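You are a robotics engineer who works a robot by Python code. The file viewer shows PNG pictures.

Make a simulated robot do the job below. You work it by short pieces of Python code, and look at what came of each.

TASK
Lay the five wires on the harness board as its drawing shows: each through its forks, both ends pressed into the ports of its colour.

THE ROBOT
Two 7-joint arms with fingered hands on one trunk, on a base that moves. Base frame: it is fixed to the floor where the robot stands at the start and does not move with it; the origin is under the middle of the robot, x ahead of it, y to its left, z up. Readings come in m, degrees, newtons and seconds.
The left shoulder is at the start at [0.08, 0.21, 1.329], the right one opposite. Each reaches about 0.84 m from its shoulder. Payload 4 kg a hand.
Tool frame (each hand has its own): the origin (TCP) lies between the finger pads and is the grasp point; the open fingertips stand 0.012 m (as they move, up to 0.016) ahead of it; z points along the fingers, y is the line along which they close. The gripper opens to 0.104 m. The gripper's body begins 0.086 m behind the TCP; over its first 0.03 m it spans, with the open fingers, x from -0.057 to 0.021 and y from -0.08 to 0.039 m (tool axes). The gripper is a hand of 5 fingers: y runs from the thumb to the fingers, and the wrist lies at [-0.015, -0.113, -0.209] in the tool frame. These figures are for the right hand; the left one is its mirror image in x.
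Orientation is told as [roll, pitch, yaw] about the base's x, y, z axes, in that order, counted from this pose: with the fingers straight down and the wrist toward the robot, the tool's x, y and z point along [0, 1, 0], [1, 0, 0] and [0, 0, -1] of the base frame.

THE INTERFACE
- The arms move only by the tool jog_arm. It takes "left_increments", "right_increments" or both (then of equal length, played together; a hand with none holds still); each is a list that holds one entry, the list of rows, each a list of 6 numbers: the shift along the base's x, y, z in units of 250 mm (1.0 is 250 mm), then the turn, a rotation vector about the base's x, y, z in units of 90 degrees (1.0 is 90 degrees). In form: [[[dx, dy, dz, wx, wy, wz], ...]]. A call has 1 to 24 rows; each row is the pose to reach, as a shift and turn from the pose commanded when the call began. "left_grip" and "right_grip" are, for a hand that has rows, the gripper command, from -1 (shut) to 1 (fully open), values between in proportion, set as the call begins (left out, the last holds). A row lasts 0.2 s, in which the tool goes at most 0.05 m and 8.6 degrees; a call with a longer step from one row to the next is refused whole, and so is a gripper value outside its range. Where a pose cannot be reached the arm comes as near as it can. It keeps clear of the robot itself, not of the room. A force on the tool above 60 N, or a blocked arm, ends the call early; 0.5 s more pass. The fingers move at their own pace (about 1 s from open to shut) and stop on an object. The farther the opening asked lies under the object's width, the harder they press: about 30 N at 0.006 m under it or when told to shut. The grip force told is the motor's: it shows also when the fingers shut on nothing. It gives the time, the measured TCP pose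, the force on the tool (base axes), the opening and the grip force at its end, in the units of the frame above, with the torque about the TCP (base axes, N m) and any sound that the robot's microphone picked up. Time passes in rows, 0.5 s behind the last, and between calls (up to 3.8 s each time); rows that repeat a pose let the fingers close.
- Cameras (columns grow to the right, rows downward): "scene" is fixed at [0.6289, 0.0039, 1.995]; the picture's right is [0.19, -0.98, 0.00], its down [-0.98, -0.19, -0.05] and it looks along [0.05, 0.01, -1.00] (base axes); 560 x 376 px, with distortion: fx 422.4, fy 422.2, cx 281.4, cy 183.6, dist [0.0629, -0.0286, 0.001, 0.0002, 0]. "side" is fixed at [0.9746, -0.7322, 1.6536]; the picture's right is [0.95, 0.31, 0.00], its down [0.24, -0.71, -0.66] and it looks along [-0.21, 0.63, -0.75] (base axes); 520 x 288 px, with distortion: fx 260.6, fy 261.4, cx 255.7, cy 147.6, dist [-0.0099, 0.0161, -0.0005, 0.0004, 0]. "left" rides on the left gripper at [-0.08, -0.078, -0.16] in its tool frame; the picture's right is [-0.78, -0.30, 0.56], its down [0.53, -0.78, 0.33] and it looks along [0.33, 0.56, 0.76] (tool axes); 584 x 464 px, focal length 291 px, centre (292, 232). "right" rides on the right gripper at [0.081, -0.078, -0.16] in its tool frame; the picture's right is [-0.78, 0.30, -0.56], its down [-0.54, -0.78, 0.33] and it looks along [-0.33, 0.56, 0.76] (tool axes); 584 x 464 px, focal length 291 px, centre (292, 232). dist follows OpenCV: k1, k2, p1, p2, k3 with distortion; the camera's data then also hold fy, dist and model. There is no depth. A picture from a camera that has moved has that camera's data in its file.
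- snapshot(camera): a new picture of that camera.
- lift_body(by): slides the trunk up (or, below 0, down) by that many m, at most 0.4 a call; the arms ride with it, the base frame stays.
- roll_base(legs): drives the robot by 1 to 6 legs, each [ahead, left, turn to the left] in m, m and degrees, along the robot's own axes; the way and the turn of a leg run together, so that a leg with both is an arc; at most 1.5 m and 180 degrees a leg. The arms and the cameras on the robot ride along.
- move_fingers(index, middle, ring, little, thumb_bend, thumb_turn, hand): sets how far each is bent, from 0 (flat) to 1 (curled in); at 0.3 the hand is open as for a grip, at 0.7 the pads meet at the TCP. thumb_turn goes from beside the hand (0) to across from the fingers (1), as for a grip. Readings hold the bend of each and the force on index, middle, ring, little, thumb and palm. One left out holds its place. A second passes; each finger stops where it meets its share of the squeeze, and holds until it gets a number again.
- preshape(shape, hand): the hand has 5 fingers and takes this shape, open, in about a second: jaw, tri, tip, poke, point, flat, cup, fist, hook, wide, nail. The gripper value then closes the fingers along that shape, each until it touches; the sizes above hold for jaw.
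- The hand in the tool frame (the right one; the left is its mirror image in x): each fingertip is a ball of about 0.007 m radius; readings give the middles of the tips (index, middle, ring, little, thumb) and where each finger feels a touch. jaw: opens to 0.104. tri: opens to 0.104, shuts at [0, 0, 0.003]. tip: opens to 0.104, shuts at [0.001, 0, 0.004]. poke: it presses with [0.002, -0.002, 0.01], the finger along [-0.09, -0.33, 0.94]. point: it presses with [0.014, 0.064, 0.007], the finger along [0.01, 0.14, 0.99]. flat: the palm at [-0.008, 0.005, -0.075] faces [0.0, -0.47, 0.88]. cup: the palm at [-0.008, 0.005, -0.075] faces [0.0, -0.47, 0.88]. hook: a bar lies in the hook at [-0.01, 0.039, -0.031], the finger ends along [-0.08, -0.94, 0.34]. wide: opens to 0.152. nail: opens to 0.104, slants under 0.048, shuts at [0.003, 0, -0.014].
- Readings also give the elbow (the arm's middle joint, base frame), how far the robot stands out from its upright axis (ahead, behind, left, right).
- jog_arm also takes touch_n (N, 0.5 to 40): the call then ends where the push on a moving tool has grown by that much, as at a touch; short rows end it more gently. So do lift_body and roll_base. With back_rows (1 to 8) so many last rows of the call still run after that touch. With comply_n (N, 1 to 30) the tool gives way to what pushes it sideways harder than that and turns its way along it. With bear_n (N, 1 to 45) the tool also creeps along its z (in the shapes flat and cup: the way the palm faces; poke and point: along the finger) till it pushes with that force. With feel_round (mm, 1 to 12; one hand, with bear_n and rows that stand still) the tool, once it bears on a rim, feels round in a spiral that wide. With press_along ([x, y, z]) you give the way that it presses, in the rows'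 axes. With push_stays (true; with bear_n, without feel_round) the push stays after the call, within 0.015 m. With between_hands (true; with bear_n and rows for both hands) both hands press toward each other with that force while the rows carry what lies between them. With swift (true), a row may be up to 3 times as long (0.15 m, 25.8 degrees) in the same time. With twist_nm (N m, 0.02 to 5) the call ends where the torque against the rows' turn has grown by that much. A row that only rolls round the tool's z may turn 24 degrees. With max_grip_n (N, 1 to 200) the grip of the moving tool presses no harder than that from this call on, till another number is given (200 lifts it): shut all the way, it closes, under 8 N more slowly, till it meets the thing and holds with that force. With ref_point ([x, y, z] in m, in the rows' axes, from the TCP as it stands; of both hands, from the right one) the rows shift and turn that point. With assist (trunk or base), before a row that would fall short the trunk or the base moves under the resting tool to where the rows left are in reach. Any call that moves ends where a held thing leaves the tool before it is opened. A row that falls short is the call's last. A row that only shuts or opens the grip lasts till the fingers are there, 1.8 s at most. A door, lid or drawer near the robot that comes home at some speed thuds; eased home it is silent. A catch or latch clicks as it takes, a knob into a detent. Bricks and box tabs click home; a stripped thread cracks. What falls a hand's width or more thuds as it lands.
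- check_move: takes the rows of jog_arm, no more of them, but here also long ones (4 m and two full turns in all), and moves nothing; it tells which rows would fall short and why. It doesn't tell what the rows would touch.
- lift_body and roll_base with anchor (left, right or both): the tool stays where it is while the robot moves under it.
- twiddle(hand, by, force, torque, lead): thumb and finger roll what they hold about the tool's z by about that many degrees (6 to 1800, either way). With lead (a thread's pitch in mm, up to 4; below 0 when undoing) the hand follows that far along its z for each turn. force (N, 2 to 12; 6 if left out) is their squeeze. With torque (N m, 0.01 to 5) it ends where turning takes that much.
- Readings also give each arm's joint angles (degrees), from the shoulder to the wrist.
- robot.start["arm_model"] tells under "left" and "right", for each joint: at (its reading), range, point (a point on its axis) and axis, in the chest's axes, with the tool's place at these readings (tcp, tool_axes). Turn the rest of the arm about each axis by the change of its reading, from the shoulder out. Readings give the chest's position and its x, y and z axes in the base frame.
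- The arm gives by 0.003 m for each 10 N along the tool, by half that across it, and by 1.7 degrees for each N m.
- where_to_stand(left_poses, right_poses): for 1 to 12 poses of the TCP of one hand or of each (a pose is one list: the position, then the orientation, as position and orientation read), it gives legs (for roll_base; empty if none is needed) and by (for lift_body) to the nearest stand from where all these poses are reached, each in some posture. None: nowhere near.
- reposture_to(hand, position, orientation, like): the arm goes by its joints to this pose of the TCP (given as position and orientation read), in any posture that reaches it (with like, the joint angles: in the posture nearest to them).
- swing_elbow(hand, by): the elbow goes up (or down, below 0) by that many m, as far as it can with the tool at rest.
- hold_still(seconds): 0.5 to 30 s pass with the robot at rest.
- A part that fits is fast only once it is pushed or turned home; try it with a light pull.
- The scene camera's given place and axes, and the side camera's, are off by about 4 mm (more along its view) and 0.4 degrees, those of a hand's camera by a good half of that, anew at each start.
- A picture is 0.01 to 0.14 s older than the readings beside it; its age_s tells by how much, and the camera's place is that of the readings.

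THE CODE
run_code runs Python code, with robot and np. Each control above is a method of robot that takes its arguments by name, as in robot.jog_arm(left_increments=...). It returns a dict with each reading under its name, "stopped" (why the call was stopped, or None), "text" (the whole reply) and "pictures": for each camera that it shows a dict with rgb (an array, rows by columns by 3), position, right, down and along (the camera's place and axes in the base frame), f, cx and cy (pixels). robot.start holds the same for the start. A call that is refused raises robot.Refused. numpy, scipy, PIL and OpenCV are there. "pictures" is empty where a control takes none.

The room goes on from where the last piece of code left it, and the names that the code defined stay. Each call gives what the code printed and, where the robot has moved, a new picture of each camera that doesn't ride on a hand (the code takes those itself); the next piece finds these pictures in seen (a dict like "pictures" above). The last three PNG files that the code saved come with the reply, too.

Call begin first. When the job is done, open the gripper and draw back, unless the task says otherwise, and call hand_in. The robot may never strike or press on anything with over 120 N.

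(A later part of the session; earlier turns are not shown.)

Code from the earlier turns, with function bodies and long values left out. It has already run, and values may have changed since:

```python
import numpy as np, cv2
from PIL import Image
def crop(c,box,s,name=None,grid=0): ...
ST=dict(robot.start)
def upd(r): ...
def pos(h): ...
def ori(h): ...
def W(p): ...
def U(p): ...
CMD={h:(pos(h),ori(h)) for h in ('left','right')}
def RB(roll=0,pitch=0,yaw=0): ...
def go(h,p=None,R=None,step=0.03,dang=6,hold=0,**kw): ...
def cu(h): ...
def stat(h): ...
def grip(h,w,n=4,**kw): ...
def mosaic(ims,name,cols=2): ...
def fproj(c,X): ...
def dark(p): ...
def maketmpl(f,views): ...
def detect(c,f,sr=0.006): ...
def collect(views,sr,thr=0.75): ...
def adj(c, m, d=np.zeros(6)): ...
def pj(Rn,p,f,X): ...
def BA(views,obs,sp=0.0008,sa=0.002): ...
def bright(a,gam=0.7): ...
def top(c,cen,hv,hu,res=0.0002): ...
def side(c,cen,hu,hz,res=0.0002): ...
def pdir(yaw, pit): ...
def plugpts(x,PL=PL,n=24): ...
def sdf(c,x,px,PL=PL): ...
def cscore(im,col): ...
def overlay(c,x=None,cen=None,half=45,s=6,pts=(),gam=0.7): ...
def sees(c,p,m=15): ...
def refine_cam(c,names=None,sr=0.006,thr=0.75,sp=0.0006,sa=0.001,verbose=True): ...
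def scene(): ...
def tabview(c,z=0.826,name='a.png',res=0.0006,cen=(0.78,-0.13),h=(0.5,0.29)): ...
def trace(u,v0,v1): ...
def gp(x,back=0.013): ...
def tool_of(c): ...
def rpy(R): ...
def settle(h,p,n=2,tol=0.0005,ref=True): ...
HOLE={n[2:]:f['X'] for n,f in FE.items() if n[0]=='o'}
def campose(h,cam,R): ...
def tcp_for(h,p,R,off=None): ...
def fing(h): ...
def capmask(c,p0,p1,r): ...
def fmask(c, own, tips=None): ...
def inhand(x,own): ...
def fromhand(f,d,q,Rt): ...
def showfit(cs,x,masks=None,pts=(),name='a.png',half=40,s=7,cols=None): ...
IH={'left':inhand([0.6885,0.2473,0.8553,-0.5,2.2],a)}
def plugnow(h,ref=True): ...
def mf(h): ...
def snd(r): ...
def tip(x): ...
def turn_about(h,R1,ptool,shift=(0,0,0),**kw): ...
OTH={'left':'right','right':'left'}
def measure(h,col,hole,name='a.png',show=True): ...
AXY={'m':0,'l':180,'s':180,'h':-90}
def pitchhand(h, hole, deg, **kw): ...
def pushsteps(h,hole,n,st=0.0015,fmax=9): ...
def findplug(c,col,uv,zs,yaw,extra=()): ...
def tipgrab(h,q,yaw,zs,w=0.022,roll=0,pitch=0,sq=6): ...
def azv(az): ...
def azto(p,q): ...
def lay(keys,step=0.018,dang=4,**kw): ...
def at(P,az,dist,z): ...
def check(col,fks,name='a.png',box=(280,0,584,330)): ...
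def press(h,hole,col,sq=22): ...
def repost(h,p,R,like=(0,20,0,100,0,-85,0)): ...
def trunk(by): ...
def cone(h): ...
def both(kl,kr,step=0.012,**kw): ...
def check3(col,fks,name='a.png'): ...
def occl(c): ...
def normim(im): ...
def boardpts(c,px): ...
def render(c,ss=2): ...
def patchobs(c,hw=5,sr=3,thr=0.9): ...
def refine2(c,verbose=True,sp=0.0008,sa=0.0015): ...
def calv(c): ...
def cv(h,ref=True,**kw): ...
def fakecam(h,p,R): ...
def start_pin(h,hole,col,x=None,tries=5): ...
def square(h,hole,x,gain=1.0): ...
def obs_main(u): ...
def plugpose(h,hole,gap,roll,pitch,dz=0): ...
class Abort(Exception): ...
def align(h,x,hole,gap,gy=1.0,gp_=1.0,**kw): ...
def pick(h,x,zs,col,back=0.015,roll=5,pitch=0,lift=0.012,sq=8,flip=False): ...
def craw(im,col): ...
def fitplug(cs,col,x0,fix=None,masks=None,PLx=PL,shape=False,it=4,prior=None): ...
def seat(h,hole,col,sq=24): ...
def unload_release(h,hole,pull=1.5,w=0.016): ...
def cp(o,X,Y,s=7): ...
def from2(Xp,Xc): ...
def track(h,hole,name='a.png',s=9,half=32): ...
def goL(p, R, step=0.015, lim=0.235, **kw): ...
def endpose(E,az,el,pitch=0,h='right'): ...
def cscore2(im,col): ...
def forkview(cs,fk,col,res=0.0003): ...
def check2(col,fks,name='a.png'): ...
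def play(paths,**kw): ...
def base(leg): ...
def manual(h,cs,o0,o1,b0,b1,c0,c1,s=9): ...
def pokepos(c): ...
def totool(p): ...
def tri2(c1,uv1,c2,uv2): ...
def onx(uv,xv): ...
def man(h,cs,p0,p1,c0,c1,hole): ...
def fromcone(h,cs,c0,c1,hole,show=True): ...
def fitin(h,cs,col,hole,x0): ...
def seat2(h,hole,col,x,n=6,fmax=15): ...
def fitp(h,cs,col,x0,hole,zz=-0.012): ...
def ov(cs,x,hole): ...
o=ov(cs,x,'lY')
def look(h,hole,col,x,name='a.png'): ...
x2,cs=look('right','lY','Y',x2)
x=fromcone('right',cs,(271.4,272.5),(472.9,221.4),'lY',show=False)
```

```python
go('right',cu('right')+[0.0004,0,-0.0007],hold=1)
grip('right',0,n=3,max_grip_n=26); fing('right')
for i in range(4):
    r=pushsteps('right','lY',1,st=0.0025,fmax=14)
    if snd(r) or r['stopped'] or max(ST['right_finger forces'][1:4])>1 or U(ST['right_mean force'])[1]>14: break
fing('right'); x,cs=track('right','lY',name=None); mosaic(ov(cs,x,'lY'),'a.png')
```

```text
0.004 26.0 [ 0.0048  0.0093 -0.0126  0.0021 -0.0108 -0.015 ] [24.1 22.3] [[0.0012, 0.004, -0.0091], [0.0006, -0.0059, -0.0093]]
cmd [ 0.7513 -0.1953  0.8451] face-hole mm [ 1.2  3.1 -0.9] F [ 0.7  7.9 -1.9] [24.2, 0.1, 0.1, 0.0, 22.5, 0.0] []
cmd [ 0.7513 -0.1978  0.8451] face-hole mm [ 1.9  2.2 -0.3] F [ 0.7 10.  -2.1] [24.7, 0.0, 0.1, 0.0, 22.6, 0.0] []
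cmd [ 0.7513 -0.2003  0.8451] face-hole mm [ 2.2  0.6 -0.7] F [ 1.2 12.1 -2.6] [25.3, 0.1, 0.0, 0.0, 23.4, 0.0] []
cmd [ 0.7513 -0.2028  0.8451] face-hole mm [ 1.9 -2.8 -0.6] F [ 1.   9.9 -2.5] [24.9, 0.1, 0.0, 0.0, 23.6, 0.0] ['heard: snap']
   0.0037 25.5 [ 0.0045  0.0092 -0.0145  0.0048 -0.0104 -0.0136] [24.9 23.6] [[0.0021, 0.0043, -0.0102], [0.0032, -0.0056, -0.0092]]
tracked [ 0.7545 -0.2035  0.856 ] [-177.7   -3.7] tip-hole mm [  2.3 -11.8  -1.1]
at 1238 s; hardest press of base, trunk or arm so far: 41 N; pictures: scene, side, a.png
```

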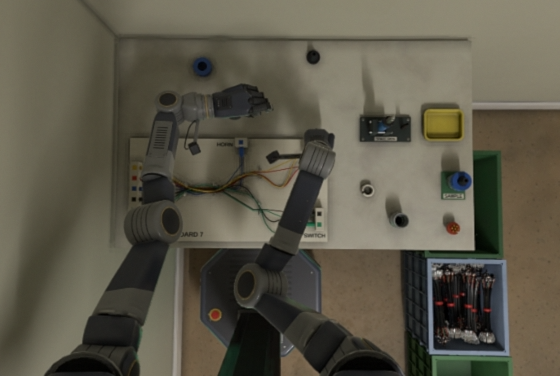

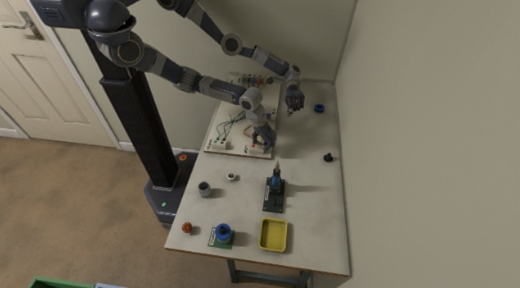

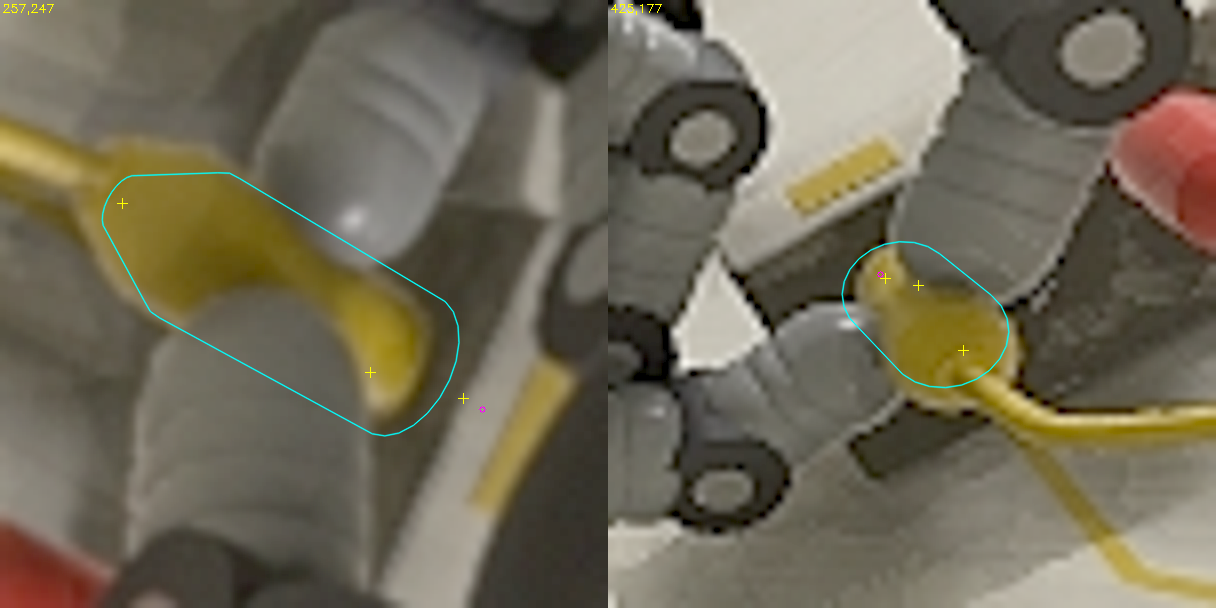

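```python
unload_release('right','lY',w=0.0145)
go('right',cu('right')+[0.0,0,0.03],step=0.012)
a=cv('right'); b=cv('left'); mosaic([bright(a['rgb']),bright(b['rgb'])],'a.png')
```

```text
back [ 0.4  4.9 -1.9] []
 back [-0.2  0.4 -1.5] []
 back [-2.4 -1.6 -0.9] []
   0.0158 0.2 [ 0.0026  0.015  -0.0142  0.0015 -0.0161 -0.0146] [0. 0.] [[-0.0105, 0.0105, -0.0244]]
[-0.1 -0.3  1.8] []
refine2 right 71 0 med px 0.17 shift mm [-6.6  1.6  1.7] deg [ 0.1  -1.55  0.09]
refine2 left 37 1 med px 0.09 shift mm [-0.4 -0.2  1.3] deg [-0.1  -0.05 -0.02]
at 1247 s; hardest press of base, trunk or arm so far: 41 N; pictures: scene, side, a.png
```

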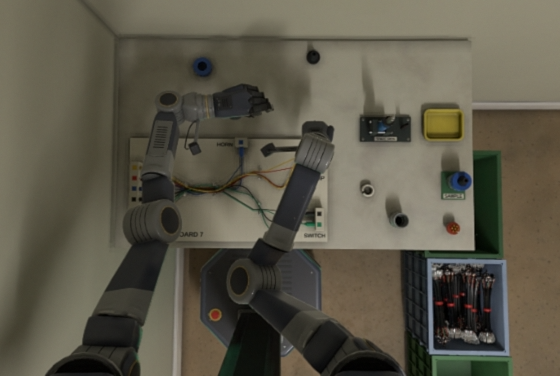

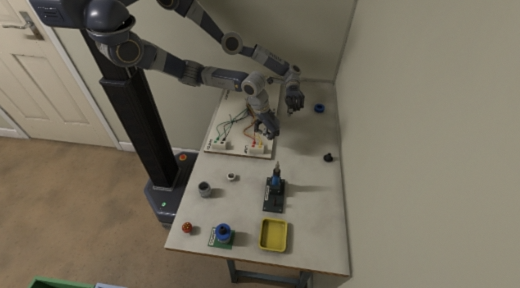

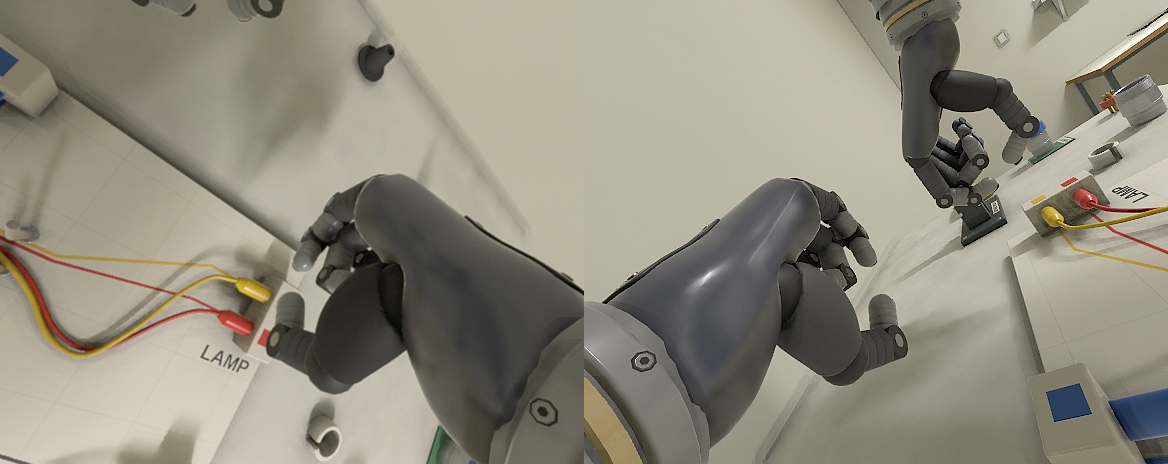

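```python
go('left',[0.83,-0.03,0.97],RB(0,-30,-80),step=0.015)
go('right',[0.76,-0.22,0.96],RB(0,0,0),step=0.02)
trunk(0.04)
goL([0.80,0.10,1.0],RB(0,-5,-30),step=0.025)
goL([0.76,0.20,0.99],RB(0,0,-10),step=0.025)
INS={}
go('right',[0.78,-0.29,0.93],RB(0,0,0),step=0.02); INS['r1']=cv('right')
go('right',[0.66,-0.27,0.93],RB(0,-10,0),step=0.02); INS['r2']=cv('right')
go('right',[0.80,-0.11,0.93],RB(0,0,0),step=0.02) if False else None
go('right',[0.74,-0.16,0.96],RB(0,0,0),step=0.02); go('right',[0.82,-0.10,0.94],RB(0,0,0),step=0.02); INS['r3']=cv('right')
mosaic([bright(crop(INS[k],(0,120,320,464),2)) for k in('r1','r2','r3')],'a.png',3); stat('right'); stat('left')
```

```text
[0.2602, 0.0151, 1.3167]
refine2 right 29 2 med px 0.08 shift mm [ 0.   0.8 -0.8] deg [-0.01 -0.07  0.04]
refine2 right 51 4 med px 0.07 shift mm [-0.1 -0.1  0.2] deg [ 0.09 -0.05 -0.06]
refine2 right 65 2 med px 0.13 shift mm [ 0.2  0.1 -0.4] deg [-0.05  0.3  -0.1 ]
right uvz [ 0.8215 -0.0992  0.9402] cmd [ 0.82 -0.1   0.94] rpy [ 0.   0.3 -0.2] F [ 0.7 -0.3  0.3] open 0.0158 gf 0.1 elbow [ 0.426 -0.009  1.147] J [-64.0, 55.6, 87.1, 82.1, -42.4, -53.0, -22.1]
left uvz [0.7599 0.2003 0.99  ] cmd [0.76 0.2  0.99] rpy [ -0.1  -0.3 -10.5] F [-1.4  0.1  0. ] open 0.021 gf 0.1 elbow [0.414 0.154 1.03 ] J [-11.8, 19.4, 25.9, 103.3, 7.3, -86.8, -24.4]
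at 1265 s; hardest press of base, trunk or arm so far: 41 N; pictures: scene, side, a.png
```

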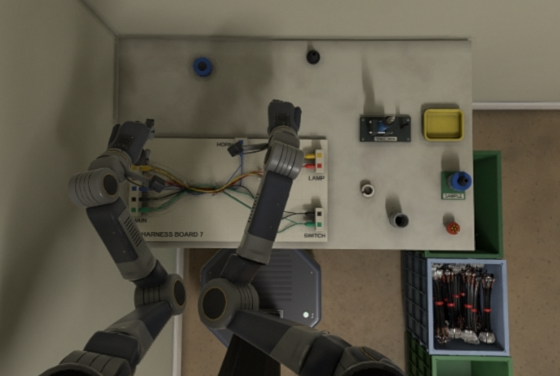

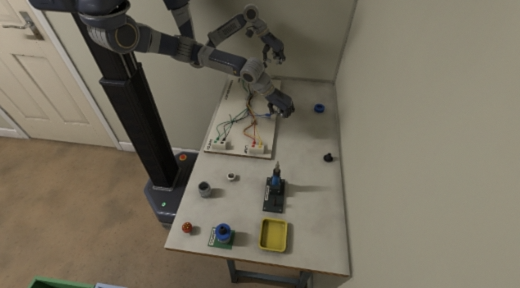

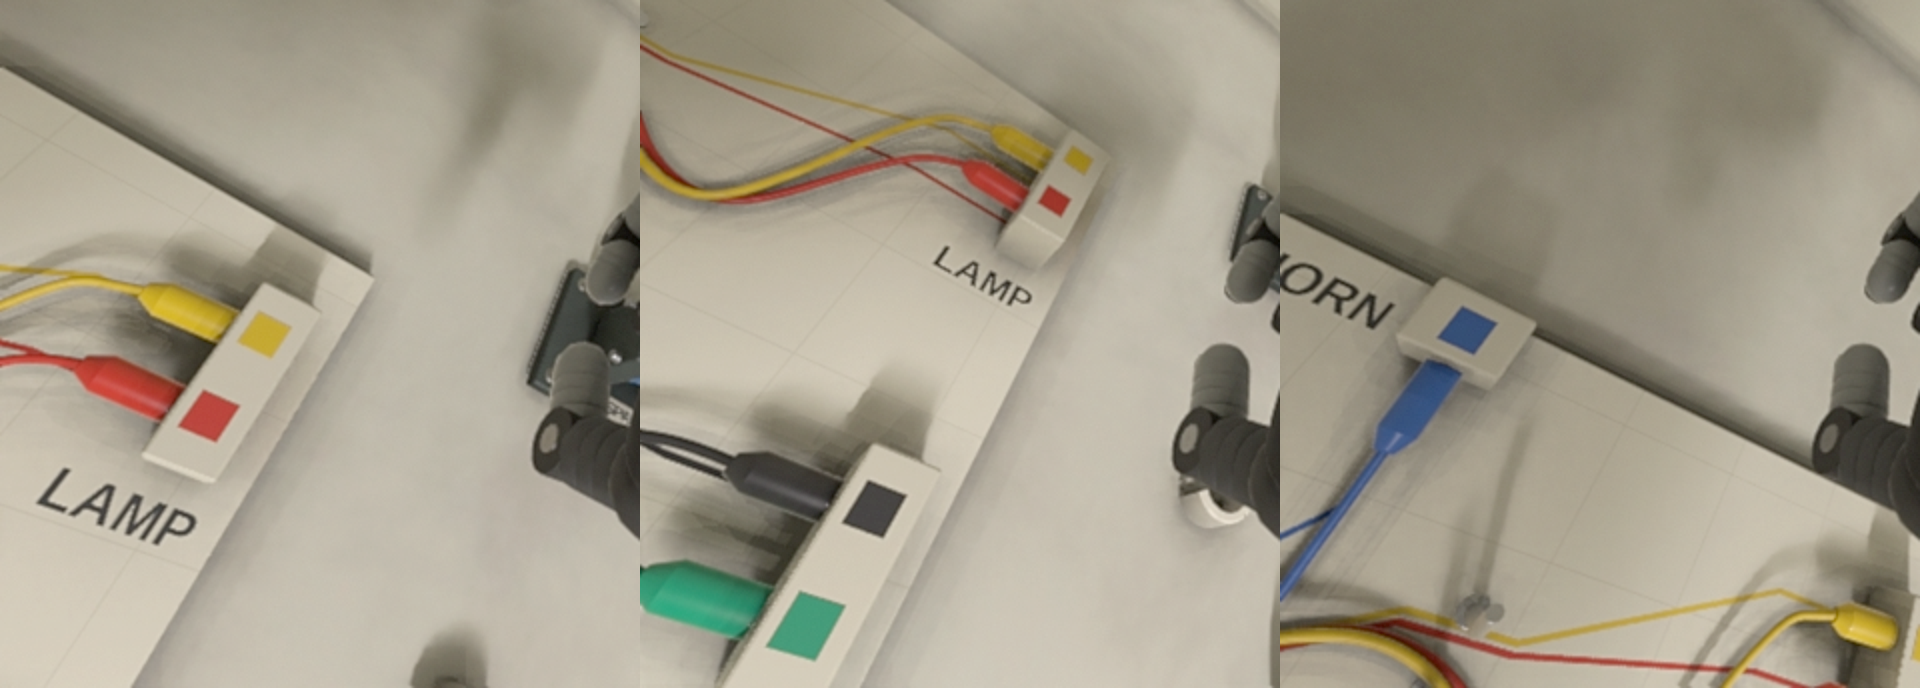

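```python
go('right',[0.73,-0.15,0.95],RB(0,0,0),step=0.02); INS['r4']=cv('right',False)
go('right',[0.66,-0.16,0.95],RB(0,-12,10),step=0.02); INS['r5']=cv('right',False)
go('right',[0.72,-0.02,0.96],RB(0,-5,15),step=0.02); INS['r6']=cv('right',False)
go('right',[0.72,-0.12,1.0],RB(0,-5,10),step=0.02)
goL([0.745,0.17,0.95],RB(-3,0,-28),step=0.02); INS['l1']=cv('left',False)
goL([0.75,0.235,0.95],RB(-3,0,-5),step=0.02); INS['l2']=cv('left',False); stat('left')
mosaic([bright(crop(INS[k],(0,120,320,464),2)) for k in('r4','r5','r6')],'a.png',3)
mosaic([bright(crop(INS[k],(240,100,584,464),2)) for k in('l1','l2')],'b.png',2)
```

```text
left uvz [0.7491 0.2342 0.9509] cmd [0.75  0.235 0.95 ] rpy [-3.1 -0.6 -5.2] F [-0.2  0.7  0.2] open 0.021 gf 0.0 elbow [0.389 0.165 1.022] J [-8.1, 14.5, 28.9, 100.5, 12.0, -80.5, -25.2]
at 1276 s; hardest press of base, trunk or arm so far: 41 N; pictures: scene, side, a.png, b.png
```

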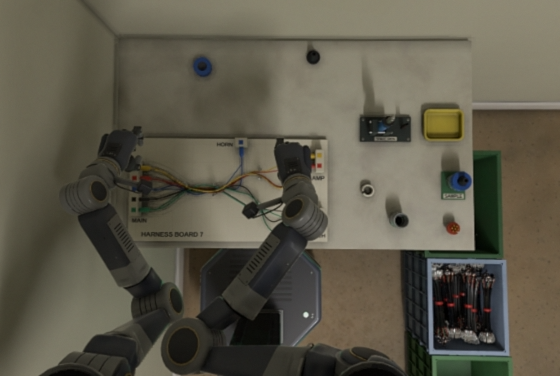

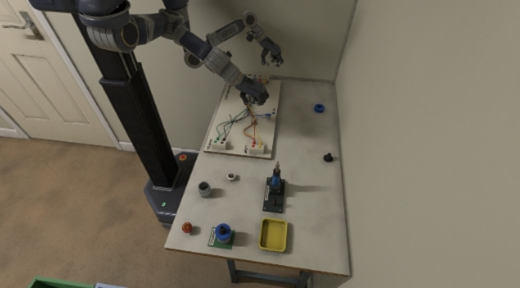

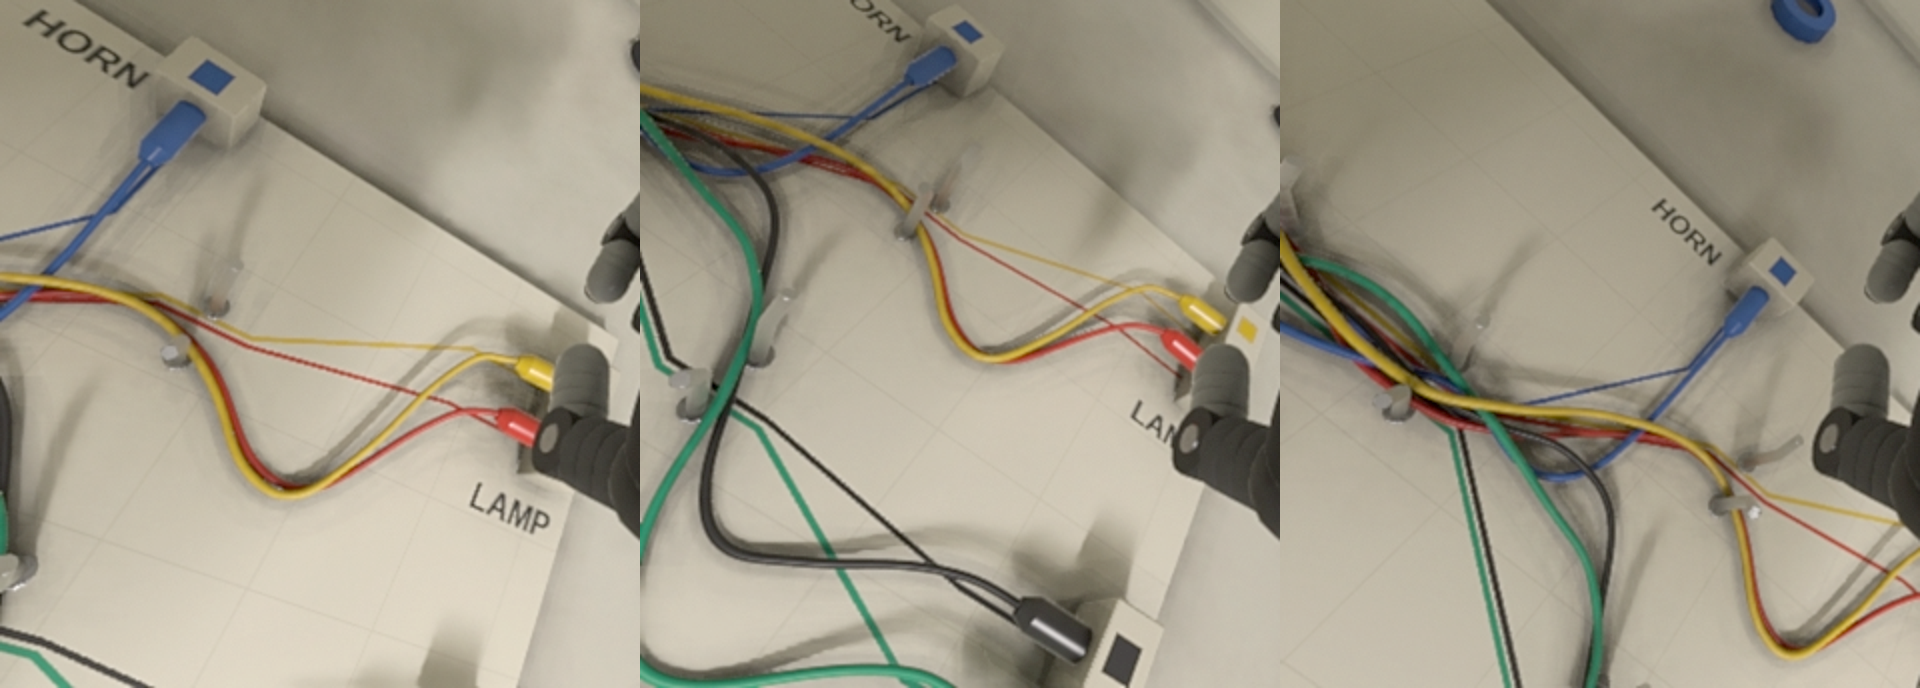

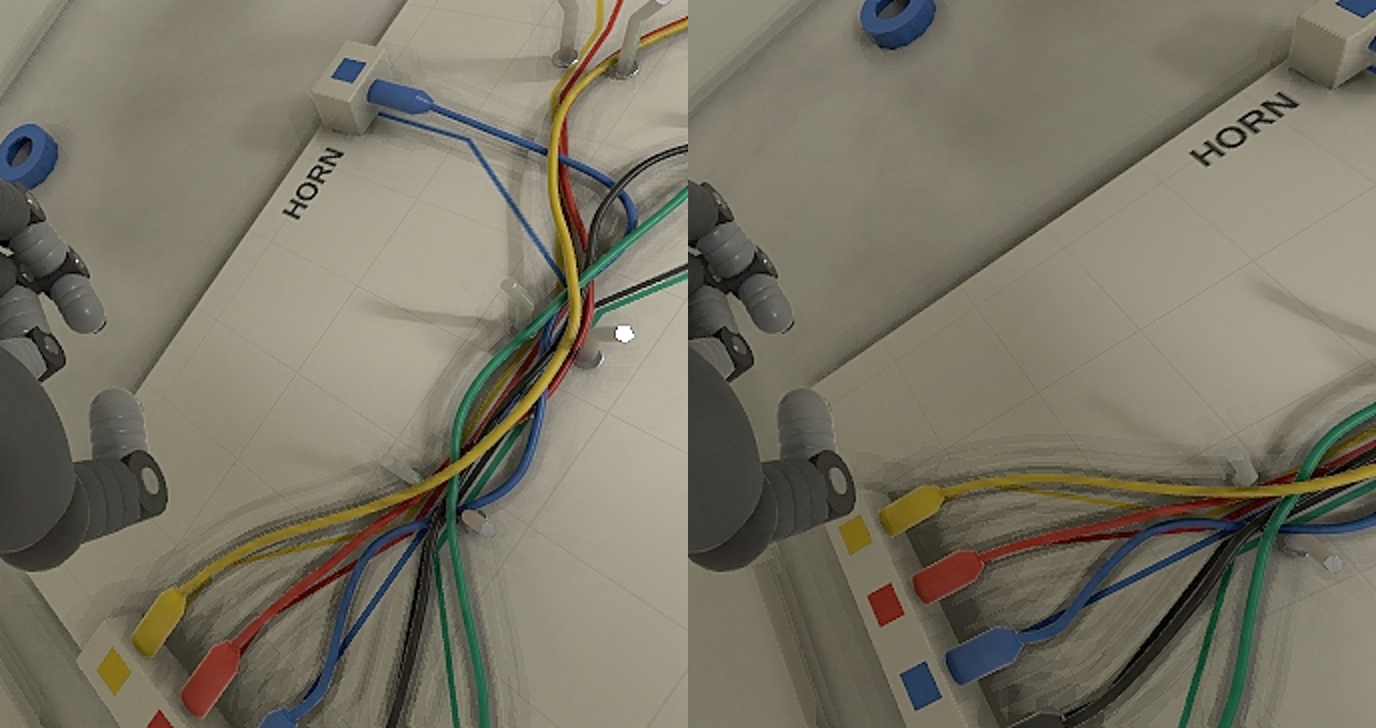

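```python
goL([0.69,0.235,0.95],RB(-3,-6,-3),step=0.02); INS['l3']=cv('left'); stat('left')
for k in ('l1','l2','r4','r5','r6'): INS[k]=refine2(INS[k],verbose=False)
ims=[]
for hole,ks in [('mY',('l2','l3')),('mR',('l2','l3')),('mB',('l2','l3')),('mK',('l3',)),('mG',('l3',)),('hB',('r3','r4','l1')),('lY',('r1','r2')),('lR',('r1','r2')),('sK',('r2','r5')),('sG',('r2',))]:
    yw=AXY[hole[0]]; d=pdir(yw,0); x0=np.r_[HOLE[hole],yw,0]; cs=[INS[k] for k in ks]
    uv=fproj(cs[0],W(HOLE[hole])[None])[0]
    ims.append(overlay(cs[0],x0,half=42,s=4,gam=0.6)); cv2.putText(ims[-1],hole,(5,30),0,.7,(255,255,255),2)
mosaic(ims,'a.png',5); Image.fromarray(bright(crop(INS['l3'],(240,150,584,464),3))).save('b.png')
```

```text
refine2 left 40 1 med px 0.09 shift mm [ 0.2 -0.1  0.9] deg [ 0.    0.02 -0.05]
left uvz [0.6896 0.2335 0.9525] cmd [0.69  0.235 0.95 ] rpy [-2.8 -6.4 -3.2] F [ 0.2  0.3 -0.7] open 0.021 gf 0.1 elbow [0.297 0.174 1.021] J [-9.5, -3.4, 29.2, 114.1, 20.2, -71.5, -21.5]
at 1278 s; hardest press of base, trunk or arm so far: 41 N; pictures: scene, side, a.png, b.png
```

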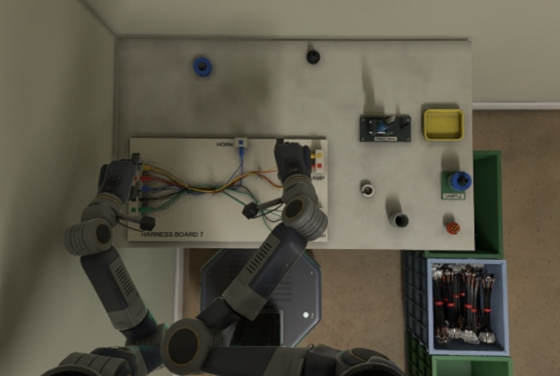

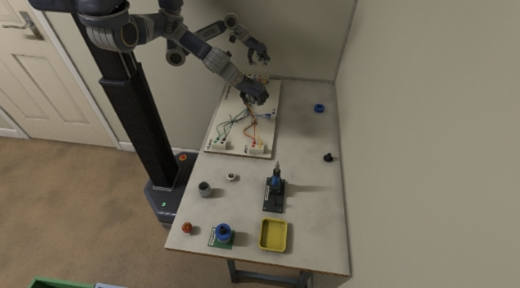

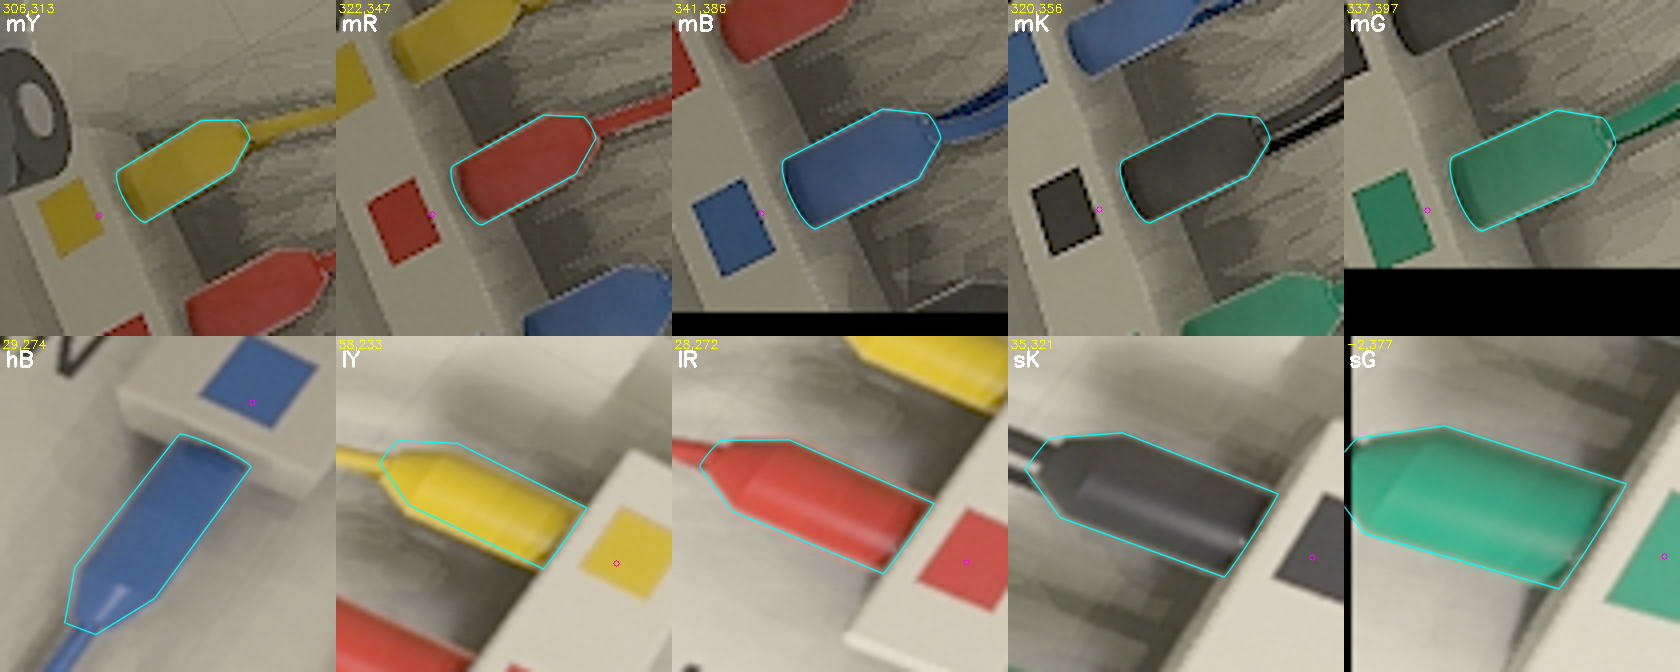

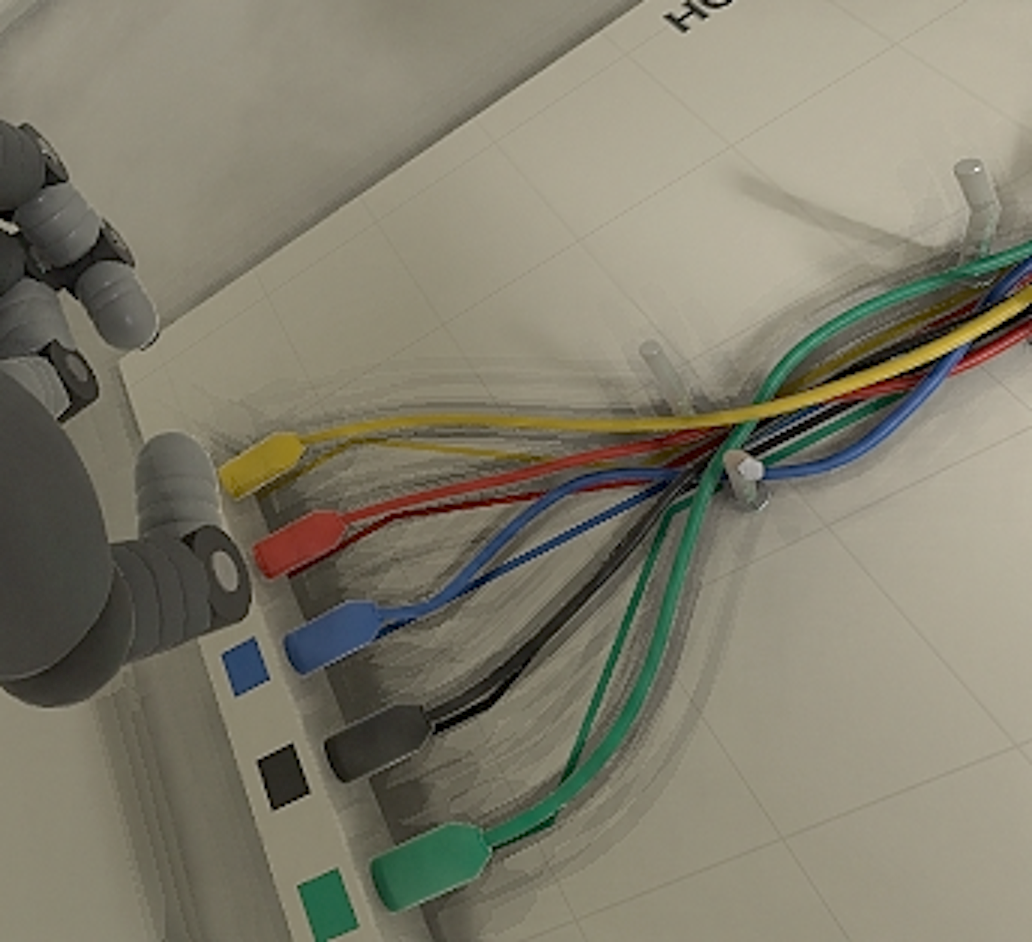

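```python
go('right',[0.76,-0.27,1.08],RB(0,-10,0),step=0.025)
goL([0.76,0.16,1.08],RB(0,-10,-5),step=0.025)
upd(robot.preshape(shape='jaw',hand='left')); upd(robot.preshape(shape='jaw',hand='right'))
play({'left':[CMD['left']]*4,'right':[CMD['right']]*4},left_grip=1,right_grip=1)
r=upd(robot.roll_base(legs=[[-0.22,-0.03,0]])); print(r['stopped'],r['robot x, y, heading'])
for h in CMD: CMD[h]=(pos(h),ori(h))
stat('left'); stat('right')
robot.hold_still(seconds=2)
s1=robot.snapshot(camera='scene')['pictures']['scene']; s0=robot.start['pictures']['scene']
mosaic([bright(crop(s0,(100,25,490,265),3)),bright(crop(s1,(100,25,490,265),3))],'a.png',1)
```

```text
None [0.0473, -0.0575, 10.3]
left uvz [0.5406 0.1259 1.0806] cmd [0.5406 0.1259 1.0806] rpy [  0.2 -10.2  -5.1] F [-0.2  0.5  0.3] open 0.0982 gf 0.1 elbow [0.207 0.11  1.038] J [-19.1, 22.6, 23.0, 116.4, -0.4, -90.5, -11.7]
right uvz [ 0.54   -0.3024  1.0782] cmd [ 0.54   -0.3024  1.0782] rpy [ 0.2 -9.8 -0.1] F [-0.5 -1.  -0.6] open 0.0976 gf 0.0 elbow [ 0.279 -0.04   1.227] J [-50.2, 72.1, 91.7, 116.2, -30.2, -76.7, -67.8]
at 1290 s; hardest press of base, trunk or arm so far: 41 N; pictures: scene, side, a.png
```

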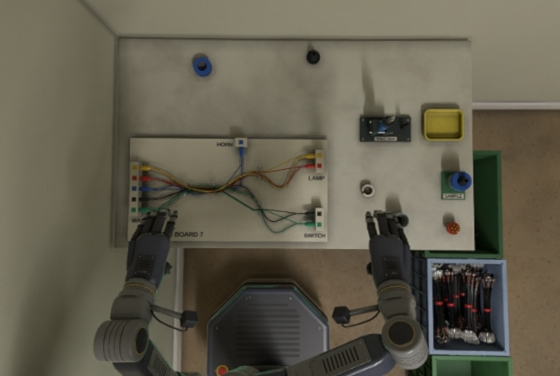

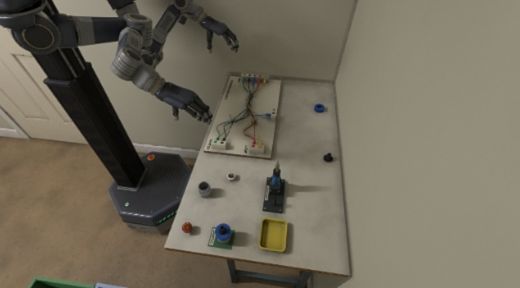

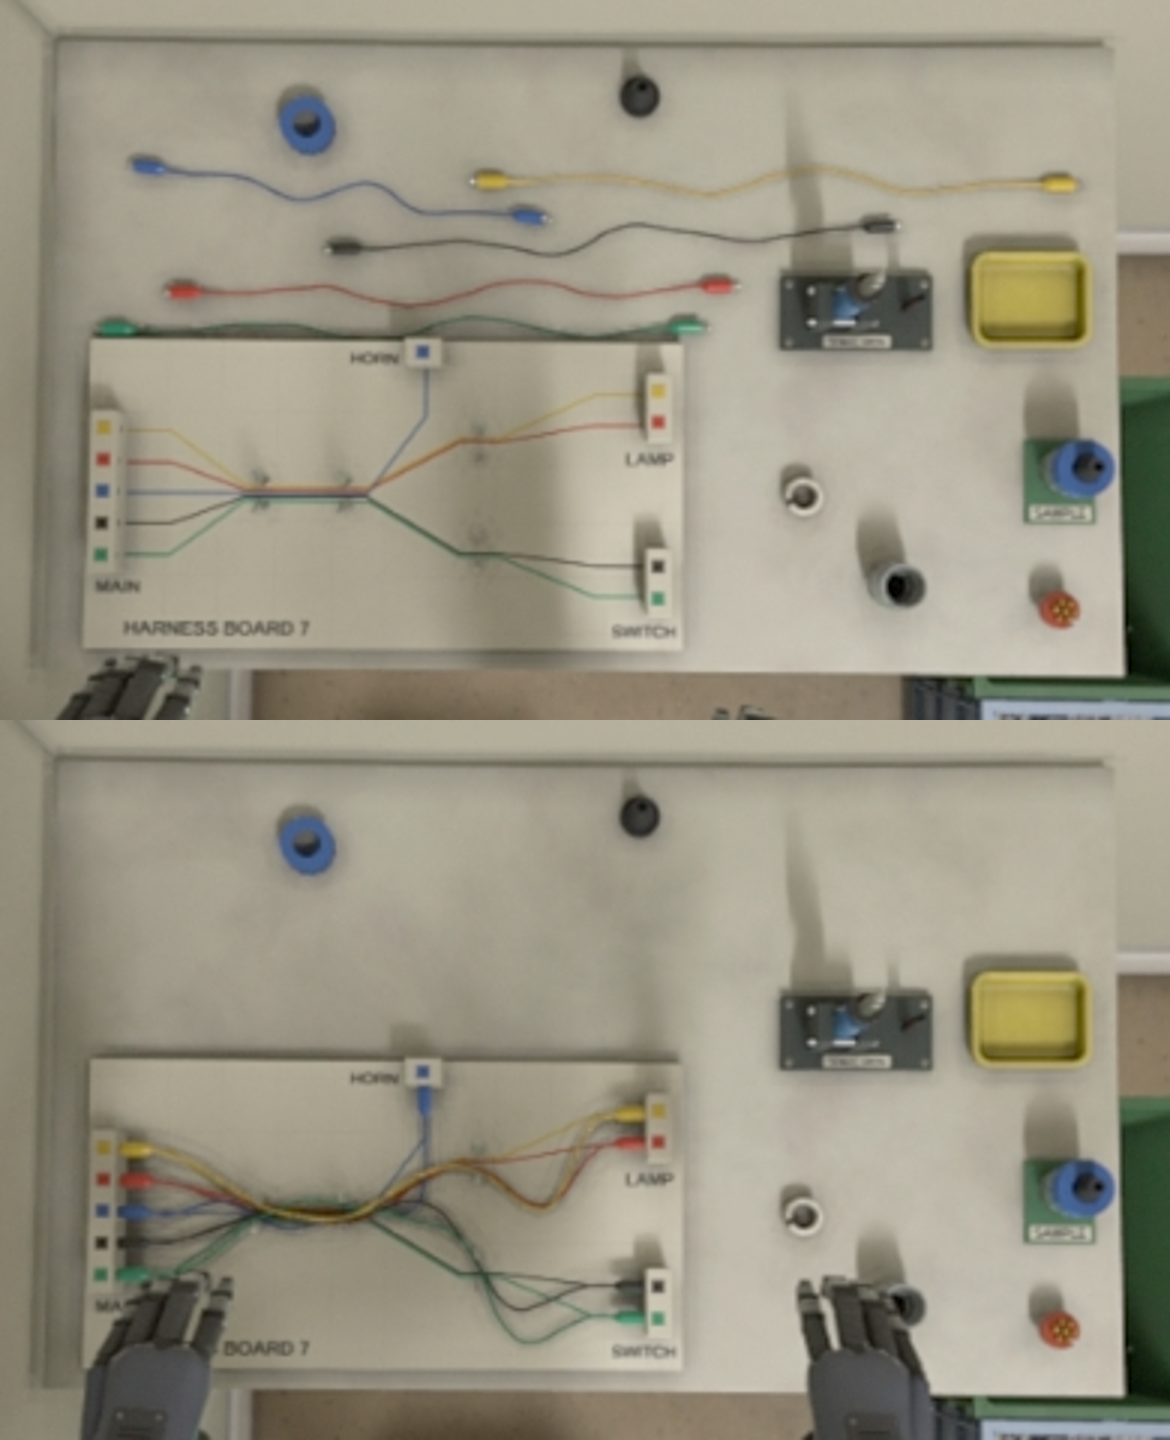

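Request:
hand_in()

```text
Handed in.
```

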